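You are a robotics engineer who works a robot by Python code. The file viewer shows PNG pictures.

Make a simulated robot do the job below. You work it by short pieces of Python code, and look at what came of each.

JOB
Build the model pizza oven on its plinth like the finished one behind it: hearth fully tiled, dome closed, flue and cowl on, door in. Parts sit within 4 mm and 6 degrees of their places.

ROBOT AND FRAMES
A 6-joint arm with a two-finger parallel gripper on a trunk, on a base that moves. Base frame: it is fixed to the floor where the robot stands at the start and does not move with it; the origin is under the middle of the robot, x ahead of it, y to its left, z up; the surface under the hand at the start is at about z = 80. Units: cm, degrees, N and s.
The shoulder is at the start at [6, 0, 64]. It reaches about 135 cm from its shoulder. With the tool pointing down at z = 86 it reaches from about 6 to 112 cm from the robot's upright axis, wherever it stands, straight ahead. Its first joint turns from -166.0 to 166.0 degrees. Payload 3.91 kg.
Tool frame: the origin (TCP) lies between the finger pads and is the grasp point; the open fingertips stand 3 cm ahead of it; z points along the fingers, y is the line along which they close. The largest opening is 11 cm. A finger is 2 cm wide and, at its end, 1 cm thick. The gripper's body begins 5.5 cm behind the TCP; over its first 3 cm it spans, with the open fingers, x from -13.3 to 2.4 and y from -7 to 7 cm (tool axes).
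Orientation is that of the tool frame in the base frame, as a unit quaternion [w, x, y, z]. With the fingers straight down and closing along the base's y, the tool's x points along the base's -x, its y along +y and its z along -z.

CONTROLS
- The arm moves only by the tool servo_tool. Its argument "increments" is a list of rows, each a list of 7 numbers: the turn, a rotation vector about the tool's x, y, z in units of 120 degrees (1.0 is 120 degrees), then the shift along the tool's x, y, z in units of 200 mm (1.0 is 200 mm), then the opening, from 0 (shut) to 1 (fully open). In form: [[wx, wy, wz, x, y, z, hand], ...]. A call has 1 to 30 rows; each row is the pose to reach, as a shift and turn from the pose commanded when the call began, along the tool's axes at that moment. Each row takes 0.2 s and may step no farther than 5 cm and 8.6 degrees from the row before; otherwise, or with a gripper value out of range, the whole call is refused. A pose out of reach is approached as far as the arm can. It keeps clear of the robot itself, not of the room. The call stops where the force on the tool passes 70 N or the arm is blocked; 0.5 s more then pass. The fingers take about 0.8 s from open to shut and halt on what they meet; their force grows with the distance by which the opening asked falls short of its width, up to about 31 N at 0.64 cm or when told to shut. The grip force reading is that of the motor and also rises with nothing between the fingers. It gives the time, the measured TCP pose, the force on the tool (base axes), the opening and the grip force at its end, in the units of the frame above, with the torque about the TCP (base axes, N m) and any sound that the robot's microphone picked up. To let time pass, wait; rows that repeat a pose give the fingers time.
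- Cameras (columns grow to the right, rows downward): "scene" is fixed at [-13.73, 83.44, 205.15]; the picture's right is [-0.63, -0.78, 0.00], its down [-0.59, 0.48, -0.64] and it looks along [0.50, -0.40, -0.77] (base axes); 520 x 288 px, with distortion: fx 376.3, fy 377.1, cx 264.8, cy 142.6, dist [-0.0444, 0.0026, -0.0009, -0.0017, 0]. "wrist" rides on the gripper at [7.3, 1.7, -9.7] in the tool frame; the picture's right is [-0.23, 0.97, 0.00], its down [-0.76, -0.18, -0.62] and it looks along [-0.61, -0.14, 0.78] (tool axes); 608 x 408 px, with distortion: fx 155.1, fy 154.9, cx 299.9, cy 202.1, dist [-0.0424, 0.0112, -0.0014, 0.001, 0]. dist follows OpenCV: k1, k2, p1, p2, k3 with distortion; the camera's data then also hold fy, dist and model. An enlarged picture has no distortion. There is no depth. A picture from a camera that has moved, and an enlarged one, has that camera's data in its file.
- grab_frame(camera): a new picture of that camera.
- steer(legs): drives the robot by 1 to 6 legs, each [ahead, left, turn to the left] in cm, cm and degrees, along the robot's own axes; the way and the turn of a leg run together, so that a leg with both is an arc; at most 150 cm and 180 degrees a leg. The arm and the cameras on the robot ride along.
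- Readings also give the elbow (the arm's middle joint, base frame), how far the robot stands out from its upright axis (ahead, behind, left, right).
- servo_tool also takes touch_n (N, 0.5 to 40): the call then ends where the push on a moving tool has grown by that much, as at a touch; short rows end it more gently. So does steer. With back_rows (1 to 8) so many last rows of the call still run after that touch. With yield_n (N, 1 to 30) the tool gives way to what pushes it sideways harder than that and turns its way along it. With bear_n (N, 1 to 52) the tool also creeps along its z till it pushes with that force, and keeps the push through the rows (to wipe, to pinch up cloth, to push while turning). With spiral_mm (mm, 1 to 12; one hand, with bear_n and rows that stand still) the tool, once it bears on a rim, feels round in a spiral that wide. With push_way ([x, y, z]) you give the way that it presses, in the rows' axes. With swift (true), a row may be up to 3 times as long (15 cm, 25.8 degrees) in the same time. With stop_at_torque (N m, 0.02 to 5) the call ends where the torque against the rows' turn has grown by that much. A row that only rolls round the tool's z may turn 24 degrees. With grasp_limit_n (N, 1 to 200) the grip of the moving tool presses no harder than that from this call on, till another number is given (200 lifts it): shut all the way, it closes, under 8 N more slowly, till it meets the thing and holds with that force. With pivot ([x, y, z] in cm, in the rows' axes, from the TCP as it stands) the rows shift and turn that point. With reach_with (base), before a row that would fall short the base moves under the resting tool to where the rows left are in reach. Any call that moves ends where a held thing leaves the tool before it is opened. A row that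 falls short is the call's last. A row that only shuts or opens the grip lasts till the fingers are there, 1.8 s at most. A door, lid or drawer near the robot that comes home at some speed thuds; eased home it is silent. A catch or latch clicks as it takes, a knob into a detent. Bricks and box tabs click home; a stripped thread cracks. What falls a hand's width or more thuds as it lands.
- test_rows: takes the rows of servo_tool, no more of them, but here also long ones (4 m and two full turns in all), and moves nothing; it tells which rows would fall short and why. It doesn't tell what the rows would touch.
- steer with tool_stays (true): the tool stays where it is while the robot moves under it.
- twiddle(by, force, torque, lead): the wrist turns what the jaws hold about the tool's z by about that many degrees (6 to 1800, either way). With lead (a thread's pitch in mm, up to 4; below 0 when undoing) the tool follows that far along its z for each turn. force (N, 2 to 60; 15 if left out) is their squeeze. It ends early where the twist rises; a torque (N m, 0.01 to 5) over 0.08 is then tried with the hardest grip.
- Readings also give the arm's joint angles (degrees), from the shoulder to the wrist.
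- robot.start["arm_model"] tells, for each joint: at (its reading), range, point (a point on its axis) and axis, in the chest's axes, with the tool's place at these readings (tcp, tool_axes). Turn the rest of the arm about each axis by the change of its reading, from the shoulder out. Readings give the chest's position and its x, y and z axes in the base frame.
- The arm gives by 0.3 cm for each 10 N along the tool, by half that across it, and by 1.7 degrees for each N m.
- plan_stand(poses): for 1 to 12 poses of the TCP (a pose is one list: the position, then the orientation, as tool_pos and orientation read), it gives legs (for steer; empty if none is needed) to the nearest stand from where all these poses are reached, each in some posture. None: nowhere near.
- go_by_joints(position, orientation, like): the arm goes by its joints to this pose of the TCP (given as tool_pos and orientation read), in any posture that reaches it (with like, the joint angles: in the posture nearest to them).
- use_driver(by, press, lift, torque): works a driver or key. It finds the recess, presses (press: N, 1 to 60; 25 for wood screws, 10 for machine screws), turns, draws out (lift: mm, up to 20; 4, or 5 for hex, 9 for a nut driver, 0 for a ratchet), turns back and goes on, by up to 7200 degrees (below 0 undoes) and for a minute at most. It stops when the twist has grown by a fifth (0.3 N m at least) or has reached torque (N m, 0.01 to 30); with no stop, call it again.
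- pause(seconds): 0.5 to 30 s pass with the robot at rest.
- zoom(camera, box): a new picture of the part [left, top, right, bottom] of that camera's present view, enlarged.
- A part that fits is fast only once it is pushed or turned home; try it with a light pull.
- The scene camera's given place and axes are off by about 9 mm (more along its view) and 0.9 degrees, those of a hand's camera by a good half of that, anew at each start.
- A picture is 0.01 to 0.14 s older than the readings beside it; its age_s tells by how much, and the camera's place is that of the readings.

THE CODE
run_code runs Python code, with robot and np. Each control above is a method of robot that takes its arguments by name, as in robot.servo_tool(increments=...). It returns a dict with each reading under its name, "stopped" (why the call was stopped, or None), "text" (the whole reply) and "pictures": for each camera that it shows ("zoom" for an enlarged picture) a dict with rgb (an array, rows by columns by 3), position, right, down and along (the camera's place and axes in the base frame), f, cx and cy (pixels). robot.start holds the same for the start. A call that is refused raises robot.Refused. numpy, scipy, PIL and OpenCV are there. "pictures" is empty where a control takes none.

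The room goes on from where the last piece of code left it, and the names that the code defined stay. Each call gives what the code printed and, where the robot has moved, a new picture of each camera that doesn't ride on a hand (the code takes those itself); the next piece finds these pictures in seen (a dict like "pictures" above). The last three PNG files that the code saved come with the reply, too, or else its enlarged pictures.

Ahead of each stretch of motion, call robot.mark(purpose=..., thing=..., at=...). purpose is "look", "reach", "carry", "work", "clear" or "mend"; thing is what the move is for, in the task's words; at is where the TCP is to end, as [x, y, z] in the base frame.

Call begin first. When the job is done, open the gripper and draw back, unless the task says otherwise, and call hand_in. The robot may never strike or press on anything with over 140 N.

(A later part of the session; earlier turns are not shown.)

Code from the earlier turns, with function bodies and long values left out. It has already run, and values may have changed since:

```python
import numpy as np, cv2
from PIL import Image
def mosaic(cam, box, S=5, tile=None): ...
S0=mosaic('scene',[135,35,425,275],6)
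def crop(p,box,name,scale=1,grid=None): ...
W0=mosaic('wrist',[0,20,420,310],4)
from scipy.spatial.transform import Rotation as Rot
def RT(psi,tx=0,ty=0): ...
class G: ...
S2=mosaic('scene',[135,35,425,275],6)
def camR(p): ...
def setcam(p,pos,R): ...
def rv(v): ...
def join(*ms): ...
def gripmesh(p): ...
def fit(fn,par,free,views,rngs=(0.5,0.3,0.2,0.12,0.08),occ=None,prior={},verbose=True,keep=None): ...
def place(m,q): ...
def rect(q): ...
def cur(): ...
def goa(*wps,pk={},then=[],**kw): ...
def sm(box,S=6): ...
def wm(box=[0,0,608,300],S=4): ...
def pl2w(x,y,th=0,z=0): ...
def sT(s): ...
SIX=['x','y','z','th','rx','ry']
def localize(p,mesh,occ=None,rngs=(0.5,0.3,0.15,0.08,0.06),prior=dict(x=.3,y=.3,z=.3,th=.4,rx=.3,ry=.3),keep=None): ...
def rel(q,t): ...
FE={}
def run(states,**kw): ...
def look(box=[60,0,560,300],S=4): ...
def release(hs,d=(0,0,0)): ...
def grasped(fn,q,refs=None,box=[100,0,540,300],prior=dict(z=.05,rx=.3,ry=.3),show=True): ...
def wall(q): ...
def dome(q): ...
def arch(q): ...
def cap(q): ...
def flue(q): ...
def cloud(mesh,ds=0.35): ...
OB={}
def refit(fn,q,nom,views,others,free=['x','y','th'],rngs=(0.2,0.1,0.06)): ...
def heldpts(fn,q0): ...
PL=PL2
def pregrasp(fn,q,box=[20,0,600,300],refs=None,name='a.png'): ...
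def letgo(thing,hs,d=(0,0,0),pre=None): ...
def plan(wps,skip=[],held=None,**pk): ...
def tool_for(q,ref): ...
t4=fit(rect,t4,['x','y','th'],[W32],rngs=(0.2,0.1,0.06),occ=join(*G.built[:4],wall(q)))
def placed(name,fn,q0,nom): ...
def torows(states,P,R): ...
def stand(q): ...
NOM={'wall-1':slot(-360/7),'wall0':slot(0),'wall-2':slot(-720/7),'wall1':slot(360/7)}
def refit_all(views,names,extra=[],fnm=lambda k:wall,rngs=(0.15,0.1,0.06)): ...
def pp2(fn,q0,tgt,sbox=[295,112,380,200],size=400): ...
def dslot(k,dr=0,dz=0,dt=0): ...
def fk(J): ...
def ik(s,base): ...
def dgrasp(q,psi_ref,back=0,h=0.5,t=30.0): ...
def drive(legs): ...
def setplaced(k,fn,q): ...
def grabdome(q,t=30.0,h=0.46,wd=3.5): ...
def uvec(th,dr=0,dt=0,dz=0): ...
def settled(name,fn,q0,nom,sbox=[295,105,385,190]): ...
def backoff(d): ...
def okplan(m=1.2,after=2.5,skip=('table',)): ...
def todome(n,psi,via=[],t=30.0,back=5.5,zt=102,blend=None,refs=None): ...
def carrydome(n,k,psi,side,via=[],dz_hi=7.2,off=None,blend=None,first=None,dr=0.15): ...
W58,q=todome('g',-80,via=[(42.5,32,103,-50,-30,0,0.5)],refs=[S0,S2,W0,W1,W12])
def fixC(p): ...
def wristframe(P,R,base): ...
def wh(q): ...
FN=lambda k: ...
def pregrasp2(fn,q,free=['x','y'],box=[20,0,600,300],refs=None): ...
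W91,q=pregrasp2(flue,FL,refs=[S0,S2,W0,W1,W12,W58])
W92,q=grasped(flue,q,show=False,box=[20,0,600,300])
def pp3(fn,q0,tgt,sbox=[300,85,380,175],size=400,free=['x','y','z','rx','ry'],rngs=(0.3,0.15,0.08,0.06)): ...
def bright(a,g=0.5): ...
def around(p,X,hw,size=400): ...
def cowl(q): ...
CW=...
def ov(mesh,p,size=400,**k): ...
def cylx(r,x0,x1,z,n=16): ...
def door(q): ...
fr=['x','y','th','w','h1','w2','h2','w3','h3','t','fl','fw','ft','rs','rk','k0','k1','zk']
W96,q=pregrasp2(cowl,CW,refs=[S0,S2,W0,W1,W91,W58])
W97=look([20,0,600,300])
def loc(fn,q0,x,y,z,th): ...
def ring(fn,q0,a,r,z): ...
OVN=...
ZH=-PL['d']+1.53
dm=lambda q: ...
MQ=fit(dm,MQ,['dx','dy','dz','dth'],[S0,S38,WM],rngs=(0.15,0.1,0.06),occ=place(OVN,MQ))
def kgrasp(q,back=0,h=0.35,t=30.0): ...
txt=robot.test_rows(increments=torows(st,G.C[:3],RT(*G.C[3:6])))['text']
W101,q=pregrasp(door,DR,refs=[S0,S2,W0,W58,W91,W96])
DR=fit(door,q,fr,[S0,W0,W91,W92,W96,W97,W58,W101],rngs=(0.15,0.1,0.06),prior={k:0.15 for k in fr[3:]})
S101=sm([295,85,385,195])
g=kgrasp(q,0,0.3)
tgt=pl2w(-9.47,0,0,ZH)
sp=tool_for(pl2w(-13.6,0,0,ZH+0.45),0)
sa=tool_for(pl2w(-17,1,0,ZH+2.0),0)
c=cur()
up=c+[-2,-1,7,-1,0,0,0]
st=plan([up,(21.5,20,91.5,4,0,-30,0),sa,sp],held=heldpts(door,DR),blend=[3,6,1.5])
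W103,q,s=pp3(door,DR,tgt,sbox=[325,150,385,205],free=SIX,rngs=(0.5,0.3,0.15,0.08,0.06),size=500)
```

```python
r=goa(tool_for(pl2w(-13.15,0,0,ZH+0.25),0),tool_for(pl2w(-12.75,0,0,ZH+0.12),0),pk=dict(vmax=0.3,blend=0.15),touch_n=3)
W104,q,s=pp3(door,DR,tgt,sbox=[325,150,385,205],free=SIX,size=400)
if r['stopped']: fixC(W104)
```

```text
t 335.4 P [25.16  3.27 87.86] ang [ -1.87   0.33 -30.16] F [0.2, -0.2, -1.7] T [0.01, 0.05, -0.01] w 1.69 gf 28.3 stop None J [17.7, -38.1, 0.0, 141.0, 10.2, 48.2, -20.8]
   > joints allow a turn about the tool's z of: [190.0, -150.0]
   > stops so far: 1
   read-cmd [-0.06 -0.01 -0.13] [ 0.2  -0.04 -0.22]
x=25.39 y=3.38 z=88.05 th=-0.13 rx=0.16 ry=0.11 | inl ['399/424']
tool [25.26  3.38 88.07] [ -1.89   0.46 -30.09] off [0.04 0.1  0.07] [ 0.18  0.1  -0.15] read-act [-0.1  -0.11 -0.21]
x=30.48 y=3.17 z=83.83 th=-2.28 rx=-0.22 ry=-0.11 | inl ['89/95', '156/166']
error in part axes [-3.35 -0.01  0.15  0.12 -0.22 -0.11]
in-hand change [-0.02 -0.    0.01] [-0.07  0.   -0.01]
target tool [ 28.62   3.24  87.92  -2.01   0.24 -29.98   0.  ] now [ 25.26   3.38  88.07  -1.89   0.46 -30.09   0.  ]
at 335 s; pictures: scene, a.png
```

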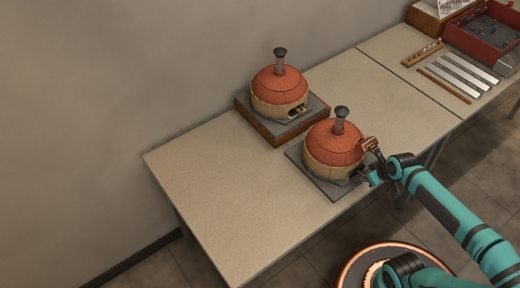

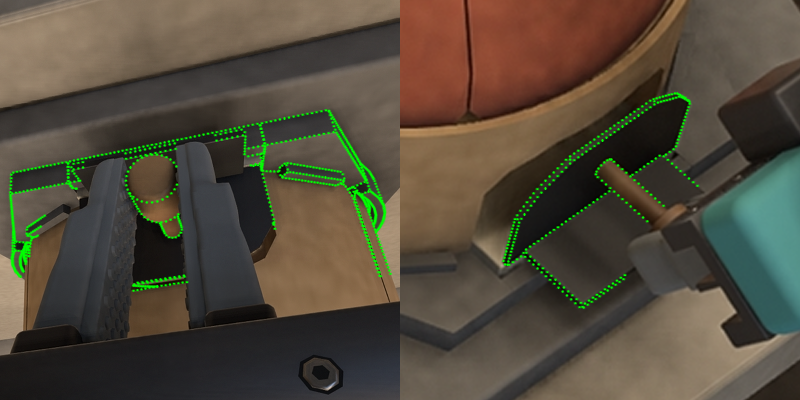

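```python
c=cur(); u=np.array(uvec(PL['th'],1,0,0))
a1=c.copy(); a1[:3]+=u*0.4+[0,0,-0.04]; a2=c.copy(); a2[:3]+=u*3.33+[0,0,-0.05]
r=goa(a1,a2,pk=dict(vmax=0.45,blend=0.1),touch_n=3)
W105,q,s=pp3(door,DR,tgt,sbox=[325,150,385,205],free=SIX,size=400)
if r['stopped']: fixC(W105)
```

```text
!!! STOPPED stopped in row 10: the force on the tool changed by as much as was asked; the commanded pose now lies on the row's line, as far along as the tool got
t 337.9 P [27.77  3.11 87.95] ang [ -2.01   0.41 -30.28] F [-1.0, 0.7, 0.0] T [0.06, 0.07, 0.05] w 1.69 gf 28.2 stop stopped in row 10: the force on the tool changed by as much as was asked; the commanded pose now lies on the row's line, as far along as the tool got J [16.0, -34.7, 0.0, 139.7, 9.4, 45.8, -19.0]
   > joints allow a turn about the tool's z of: [190.0, -150.0]
   > stops so far: 1
   > stopped in row 10: the force on the tool changed by as much as was asked; the commanded pose now lies on the row's line, as far along as the tool got
   read-cmd [0.04 0.1  0.07] [0. 0. 0.]
x=27.50 y=2.97 z=87.88 th=0.06 rx=-0.12 ry=-0.34 | inl ['503/552']
tool [28.04  3.25 88.01] [ -1.89   0.39 -30.08] off [0.31 0.24 0.14] [ 0.12 -0.01  0.19] read-act [-0.27 -0.14 -0.06]
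x=33.30 y=3.05 z=83.76 th=-2.17 rx=-0.15 ry=-0.02 | inl ['76/81', '37/44']
error in part axes [-0.53 -0.01  0.07  0.23 -0.15 -0.02]
in-hand change [ 0.04  0.   -0.03] [0.01 0.08 0.11]
target tool [ 28.58   3.25  87.94  -2.12   0.24 -30.06   0.  ] now [ 28.04   3.25  88.01  -1.89   0.39 -30.08   0.  ]
at 338 s; pictures: scene, a.png
```

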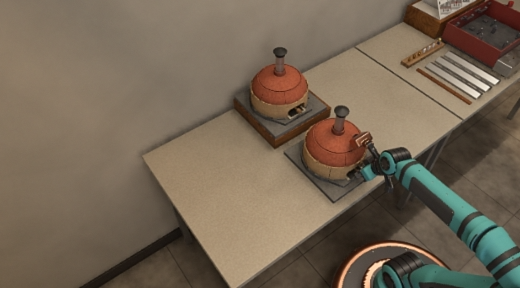

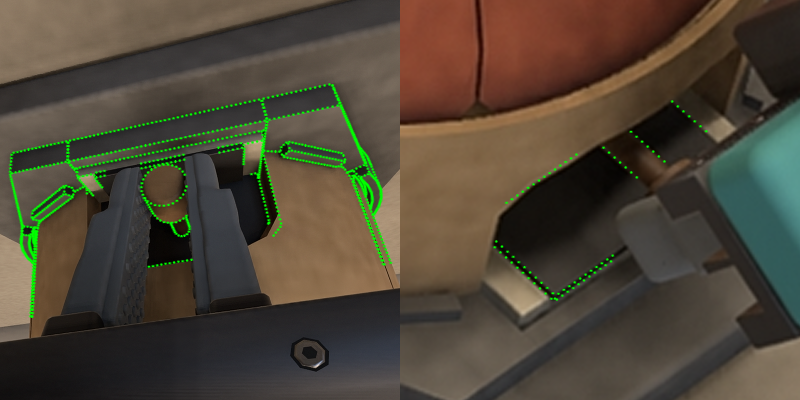

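```python
Wz=wm([290,105,410,200],6); setcam(Wz,W105['position'],camR(W105))
t4n=fit(rect,t4,['x','y','th'],[Wz,G.S],rngs=(0.35,0.2,0.1,0.06),occ=join(G.built[0],G.built[10],door(q),gripmesh(W105))); rel(t4n,pl2w(-10.05,0,0,-PL['d']))
a=bright(Wz['rgb'],0.6); Sz=sm([340,120,400,190])
Image.fromarray(np.hstack([cv2.resize(a,(int(a.shape[1]*620/a.shape[0]),620)),cv2.resize(Sz['rgb'],(int(Sz['rgb'].shape[1]*620/Sz['rgb'].shape[0]),620),interpolation=cv2.INTER_CUBIC)])).save('a.png')
print(list(G.placed))
```

```text
x=33.19 y=3.04 th=-2.41(±0.31) | inl ['14/14', '12/12']
error in part axes [-0.06 -0.03  0.   -0.02  0.    0.  ]
['wall-1', 'wall0', 'wall-2', 'wall1', 'wall2', 'arch', 'd-1', 'd-2', 'd-3', 'd-4', 'd-5', 'd-6', 'd0', 'cap', 'flue', 'cowl']
at 338 s; pictures: a.png
```

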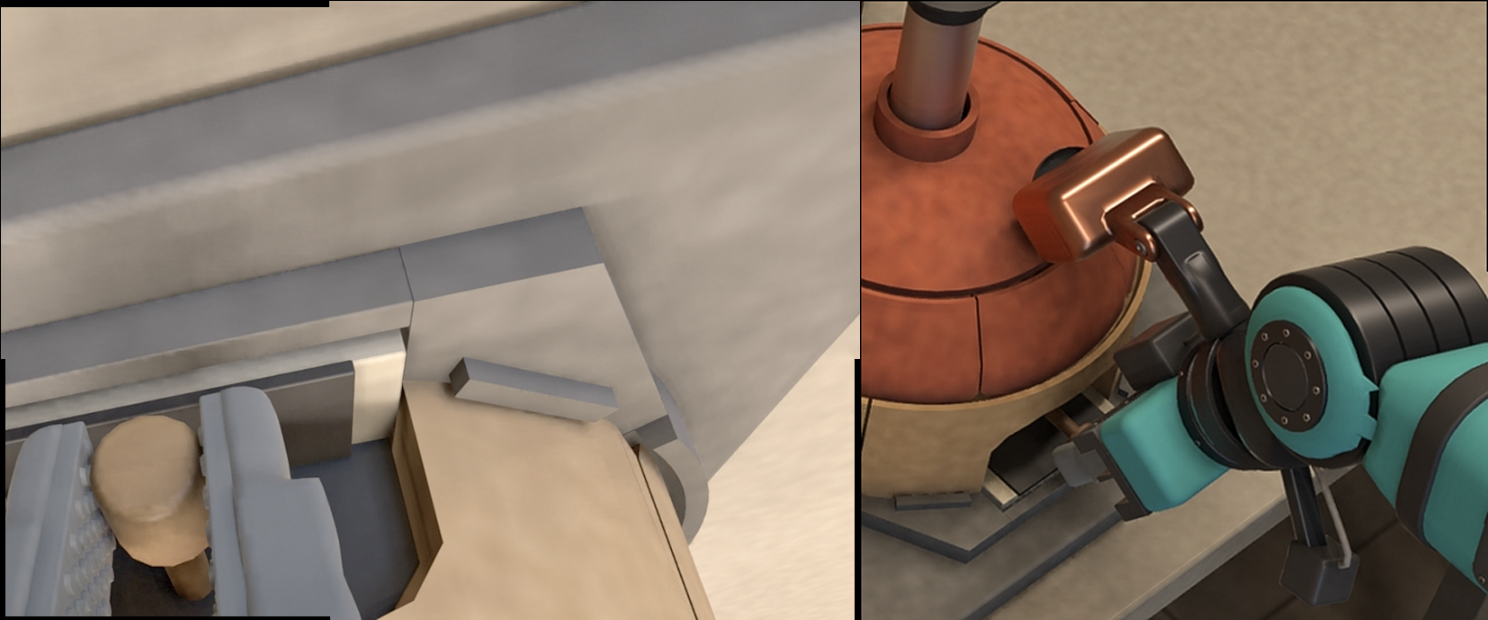

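```python
c=cur()
a1=c.copy(); a1[:3]+=u*0.08+[0,0,0.06]; a2=c.copy(); a2[:3]+=u*0.5+[0,0,0.06]
r=goa(a1,a2,pk=dict(vmax=0.15,blend=0.04),touch_n=4)
W106,q,s=pp3(door,DR,tgt,sbox=[325,150,385,205],free=SIX,size=400)
if r['stopped']: fixC(W106)
```

```text
t 339.5 P [28.22  3.09 87.91] ang [ -1.9    0.44 -30.17] F [0.2, 0.2, -1.0] T [0.0, 0.04, -0.03] w 1.69 gf 28.0 stop None J [15.6, -34.2, 0.0, 139.4, 9.1, 45.6, -18.6]
   > joints allow a turn about the tool's z of: [190.0, -150.0]
   > stops so far: 1
   read-cmd [-0.83 -0.03 -0.03] [ 0.17  0.07 -0.22]
x=28.61 y=3.16 z=88.11 th=-0.02 rx=0.02 ry=-0.13 | inl ['530/572']
tool [28.48  3.3  88.04] [ -1.88   0.41 -29.95] off [-0.57  0.18  0.1 ] [ 0.19  0.05 -0.01] read-act [-0.26 -0.21 -0.13]
x=33.70 y=3.10 z=83.77 th=-2.18 rx=-0.20 ry=0.17 | inl ['76/81', '22/30']
error in part axes [-0.13  0.05  0.09  0.22 -0.2   0.17]
in-hand change [-0.02 -0.    0.01] [-0.03  0.06 -0.03]

Python died in this piece (out of memory, or a crash in a library). The names are as they were before it; the robot is as its last call left it.
at 339 s; pictures: scene, 2344_zoom.png, 2345_zoom.png, 2346_zoom.png
```

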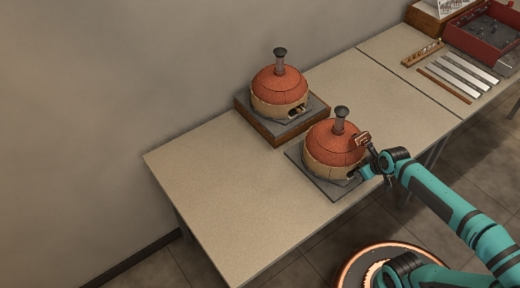

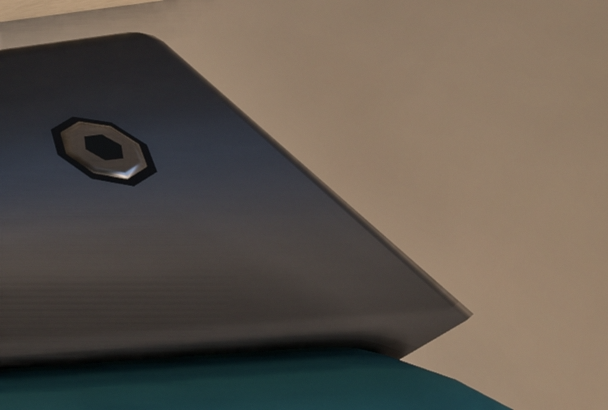

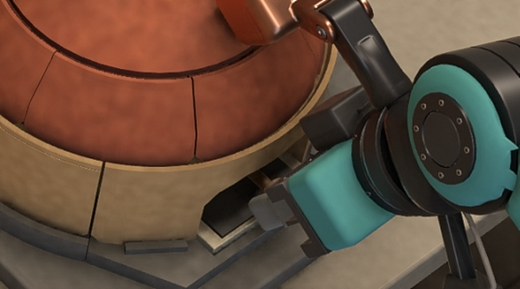

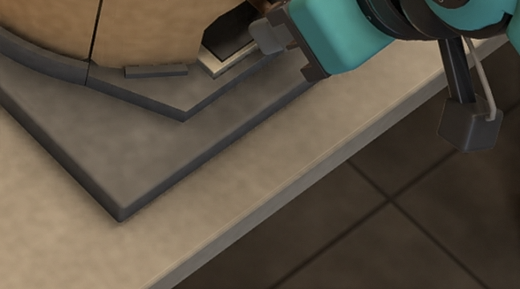

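```python
import gc
keepn={'S0','S2','W0','W1','WM','W105','W101','S38'}
for n_ in list(globals()):
    v_=globals()[n_]
    if isinstance(v_,dict) and 'rgb' in v_:
        if n_ in keepn: v_.pop('bl',None)
        else: del globals()[n_]
for n_ in('V','ts','vs','dv','FING','ims'): globals().pop(n_,None)
FE.clear(); G.S=None; gc.collect()
G.C[:3]+=u*0.5+np.array([0,0,0.06]); G.off=np.array([-0.57,0.18,0.1]); G.aoff=np.array([0.19,0.05,-0.01]); print(cur())
st=np.vstack([release([0],d=u*0.1+[0,-0.03,0]),release([0],d=u*0.1+[0,-0.03,-0.1])])
r=run(st,quiet=True)
letgo('door',[0.12,0.2,0.3])
Wd=look([200,60,460,260],5); T_=sT(cur()); setcam(Wd,T_[:3,3]+T_[:3,:3]@G.HEt,T_[:3,:3]@G.HER)
env=join(*G.built[:12]); qd=dict(DR,**tgt)
localize(Wd,env,occ=door(qd),rngs=(0.3,0.15,0.08,0.06),prior=dict(x=.2,y=.2,z=.2,th=.3,rx=.2,ry=.2))
Sd=sm([325,150,385,205])
qd=fit(door,qd,SIX,[Wd,Sd],rngs=(0.2,0.1,0.06),occ=join(env,gripmesh(Wd)),prior=dict(x=.2,y=.2,z=.2,th=1,rx=1,ry=1)); rel(qd,tgt)
Image.fromarray(ov(door(qd),Wd,450,occ=env,pad=0.3)).save('a.png')
```

```text
[ 28.48   3.3   88.04  -1.88   0.41 -29.96   0.  ]
t 341.3 P [28.41  3.03 87.83] ang [ -2.07   0.63 -30.17] F [0.5, 0.8, -0.7] T [-0.02, -0.03, -0.03] w 3.3 gf 0.0 stop None J [15.6, -34.0, 0.0, 139.4, 9.0, 45.4, -18.5]
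   > mean force: [-0.01, 0.05, 0.27]
   > joints allow a turn about the tool's z of: [190.0, -150.0]
   > stops so far: 1
   read-cmd [-0.74 -0.06 -0.01] [ 0.    0.27 -0.22]
x=28.53 y=3.30 z=87.91 th=-0.01 rx=0.14 ry=-0.02 | inl ['456/503']
tool [28.63  3.23 87.96] [ -1.87   0.55 -29.94] off [-0.52  0.15  0.13] [0.2  0.19 0.01] read-act [-0.22 -0.2  -0.13]
x=33.85 y=3.02 z=83.74 th=-2.14 rx=0.07 ry=0.14 | inl ['75/79', '20/26']
error in part axes [ 0.02 -0.02  0.06  0.26  0.07  0.14]
at 341 s; pictures: scene, a.png
```

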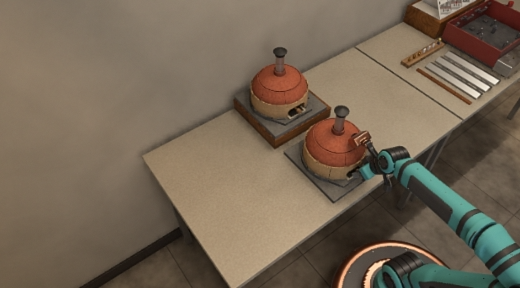

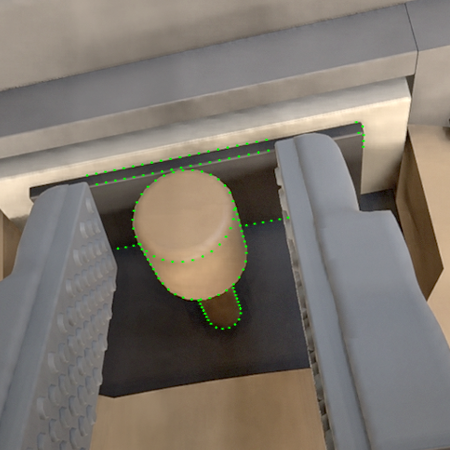

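```python
placed('door',door,DR,dict(qd,z=tgt['z'],rx=0,ry=0)); NOM['door']=tgt
b1=backoff(6); b1[6]=0.4; b2=backoff(17); b2[2]+=2; b2[6]=1.0
robot.mark(purpose='clear',thing='door',at=[float(v) for v in b2[:3]])
st=plan([b1,b2],blend=3); okplan(after=2)
txt=robot.test_rows(increments=torows(st,G.C[:3],RT(*G.C[3:6])))['text']; assert 'every row' in txt,txt
r=run(st)
Se=mosaic('scene',[135,35,425,275],6); setcam(Se,Se['position']+G.x[1:4],rv(G.x[4:7])@Rot.from_matrix(camR(Se)).as_matrix())
crop(Se,[560,60,1620,1080],'a.png',1.1)
```

```text
8 rows; near: p_door-fing 0.75@0.0, p_arch-fing 1.1@0.0, plinth-fing 1.55@0.0, p_d0-box 2.0@0.0, p_cap-box 2.23@0.0, p_d-1-box 2.44@0.0, p_d-6-box 2.48@0.0
t 343.3 P [ 19.73   3.32 104.7 ] ang [ -1.87   0.33 -30.16] F [1.1, 0.3, -0.4] T [0.03, 0.02, -0.02] w 10.99 gf 0.0 stop None J [22.9, -43.1, 0.0, 125.3, 10.8, 69.5, -22.4]
   > joints allow a turn about the tool's z of: [190.0, -150.0]
   > stops so far: 1
   read-cmd [-0.94 -0.19  0.13] [ 0.2  -0.04 -0.22]
at 343 s; pictures: scene, a.png
```

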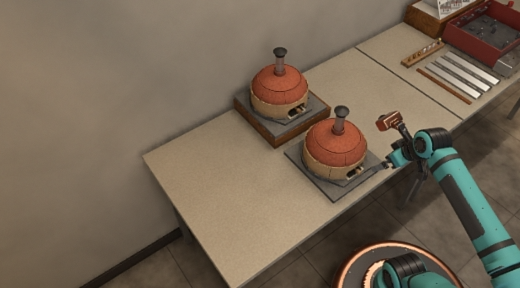

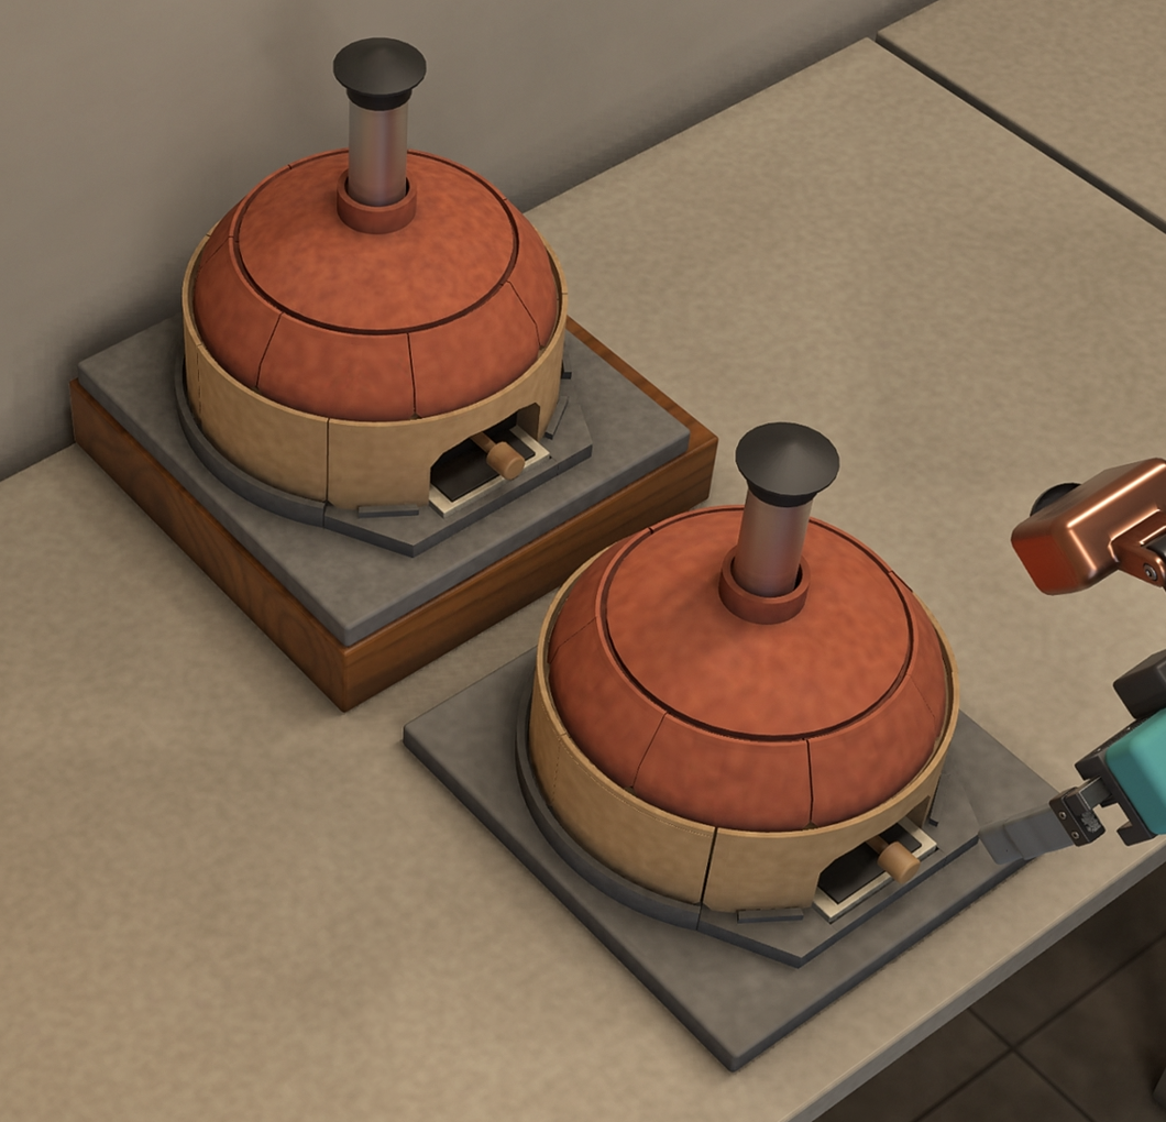

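```python
We=look([180,60,460,290],5); T_=sT(cur()); setcam(We,T_[:3,3]+T_[:3,:3]@G.HEt,T_[:3,:3]@G.HER)
localize(We,join(*G.built),rngs=(0.4,0.2,0.1,0.06),prior=dict(x=.3,y=.3,z=.3,th=.3,rx=.2,ry=.2))
FNS=lambda k:{'cap':cap,'flue':flue,'cowl':cowl,'door':door,'arch':arch}.get(k) or (dome if k[0]=='d' else wall)
for k in G.placed:
    i=5+list(G.placed).index(k); print(k,end=' ')
    free=['x','y'] if k in('cap','flue','cowl') else ['x','y','th']
    qq=fit(FNS(k),G.placed[k],free,[Se,We],rngs=(0.12,0.06),occ=join(*(G.built[:i]+G.built[i+1:])),prior=dict(x=.1,y=.1,th=.7),verbose=False); rel(qq,NOM[k]); gc.collect()
m2=fit(lambda q:place(OVN,q),MQ,['x','y','th'],[Se],rngs=(0.15,0.06),occ=dm(MQ))
for base_,nm in((MQ,'finished'),(PL,'built')):
    qq=fit(cowl,dict(CW,x=base_['x'],y=base_['y'],z=base_['z']+21.83),['x','y','z'],[Se],rngs=(0.3,0.15,0.06),prior=dict(x=.1,y=.1,z=1),verbose=False); print(nm,'cowl height over ring',round(qq['z']-base_['z'],2))
Image.fromarray(cv2.resize(We['rgb'],None,fx=0.5,fy=0.5,interpolation=cv2.INTER_AREA)).save('a.png')
```

```text
x=20.27 y=3.76 z=104.75 th=-0.02 rx=-0.20 ry=0.29 | inl ['1666/1874']
tool [ 20.03   3.54 104.64] [ -1.86   0.34 -30.22] off [-0.64  0.04  0.07] [ 0.22 -0.02 -0.27] read-act [-0.3  -0.22  0.06]
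wall-1 error in part axes [-0.06 -0.01  0.    0.    0.    0.  ]
wall0 error in part axes [ 0.07 -0.01  0.   -0.14  0.    0.  ]
wall-2 error in part axes [ 0.02 -0.19  0.   -1.08  0.    0.  ]
wall1 error in part axes [ 0.02 -0.04  0.    0.09  0.    0.  ]
wall2 error in part axes [ 0.01 -0.1   0.   -0.39  0.    0.  ]
arch error in part axes [-0.06  0.02  0.    0.13  0.    0.  ]
d-1 error in part axes [ 0.03 -0.06  0.    0.06  0.    0.  ]
d-2 error in part axes [ 0.01 -0.    0.    0.49  0.    0.  ]
d-3 error in part axes [ 0.1  -0.    0.    0.26  0.    0.  ]
d-4 error in part axes [0.05 0.17 0.   1.26 0.   0.  ]
d-5 error in part axes [0.02 0.06 0.   0.18 0.   0.  ]
d-6 error in part axes [-0.08 -0.03  0.    0.07  0.    0.  ]
d0 error in part axes [-0.05 -0.01  0.    0.02  0.    0.  ]
cap error in part axes [ 0.07 -0.01  0.    0.    0.    0.  ]
flue error in part axes [0.13 0.04 0.14 0.25 0.   0.  ]
cowl error in part axes [0.16 0.01 0.   0.   0.   0.  ]
door error in part axes [ 0.05 -0.03  0.    0.2   0.    0.  ]
x=77.92 y=2.30 th=-2.33 | inl ['1736/2008']
finished cowl height over ring 21.83
built cowl height over ring 21.88
at 343 s; pictures: a.png
```

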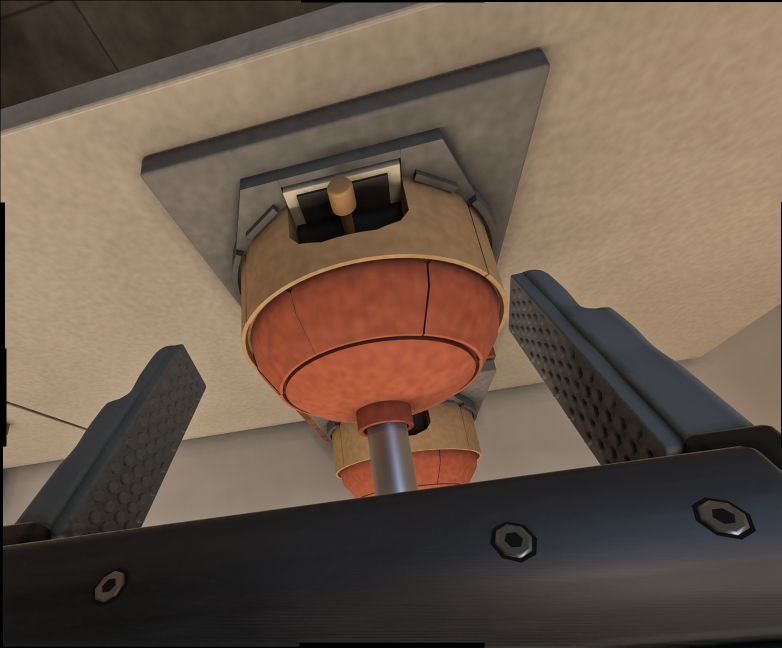

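Request:
hand_in()

```text
Handed in.
```

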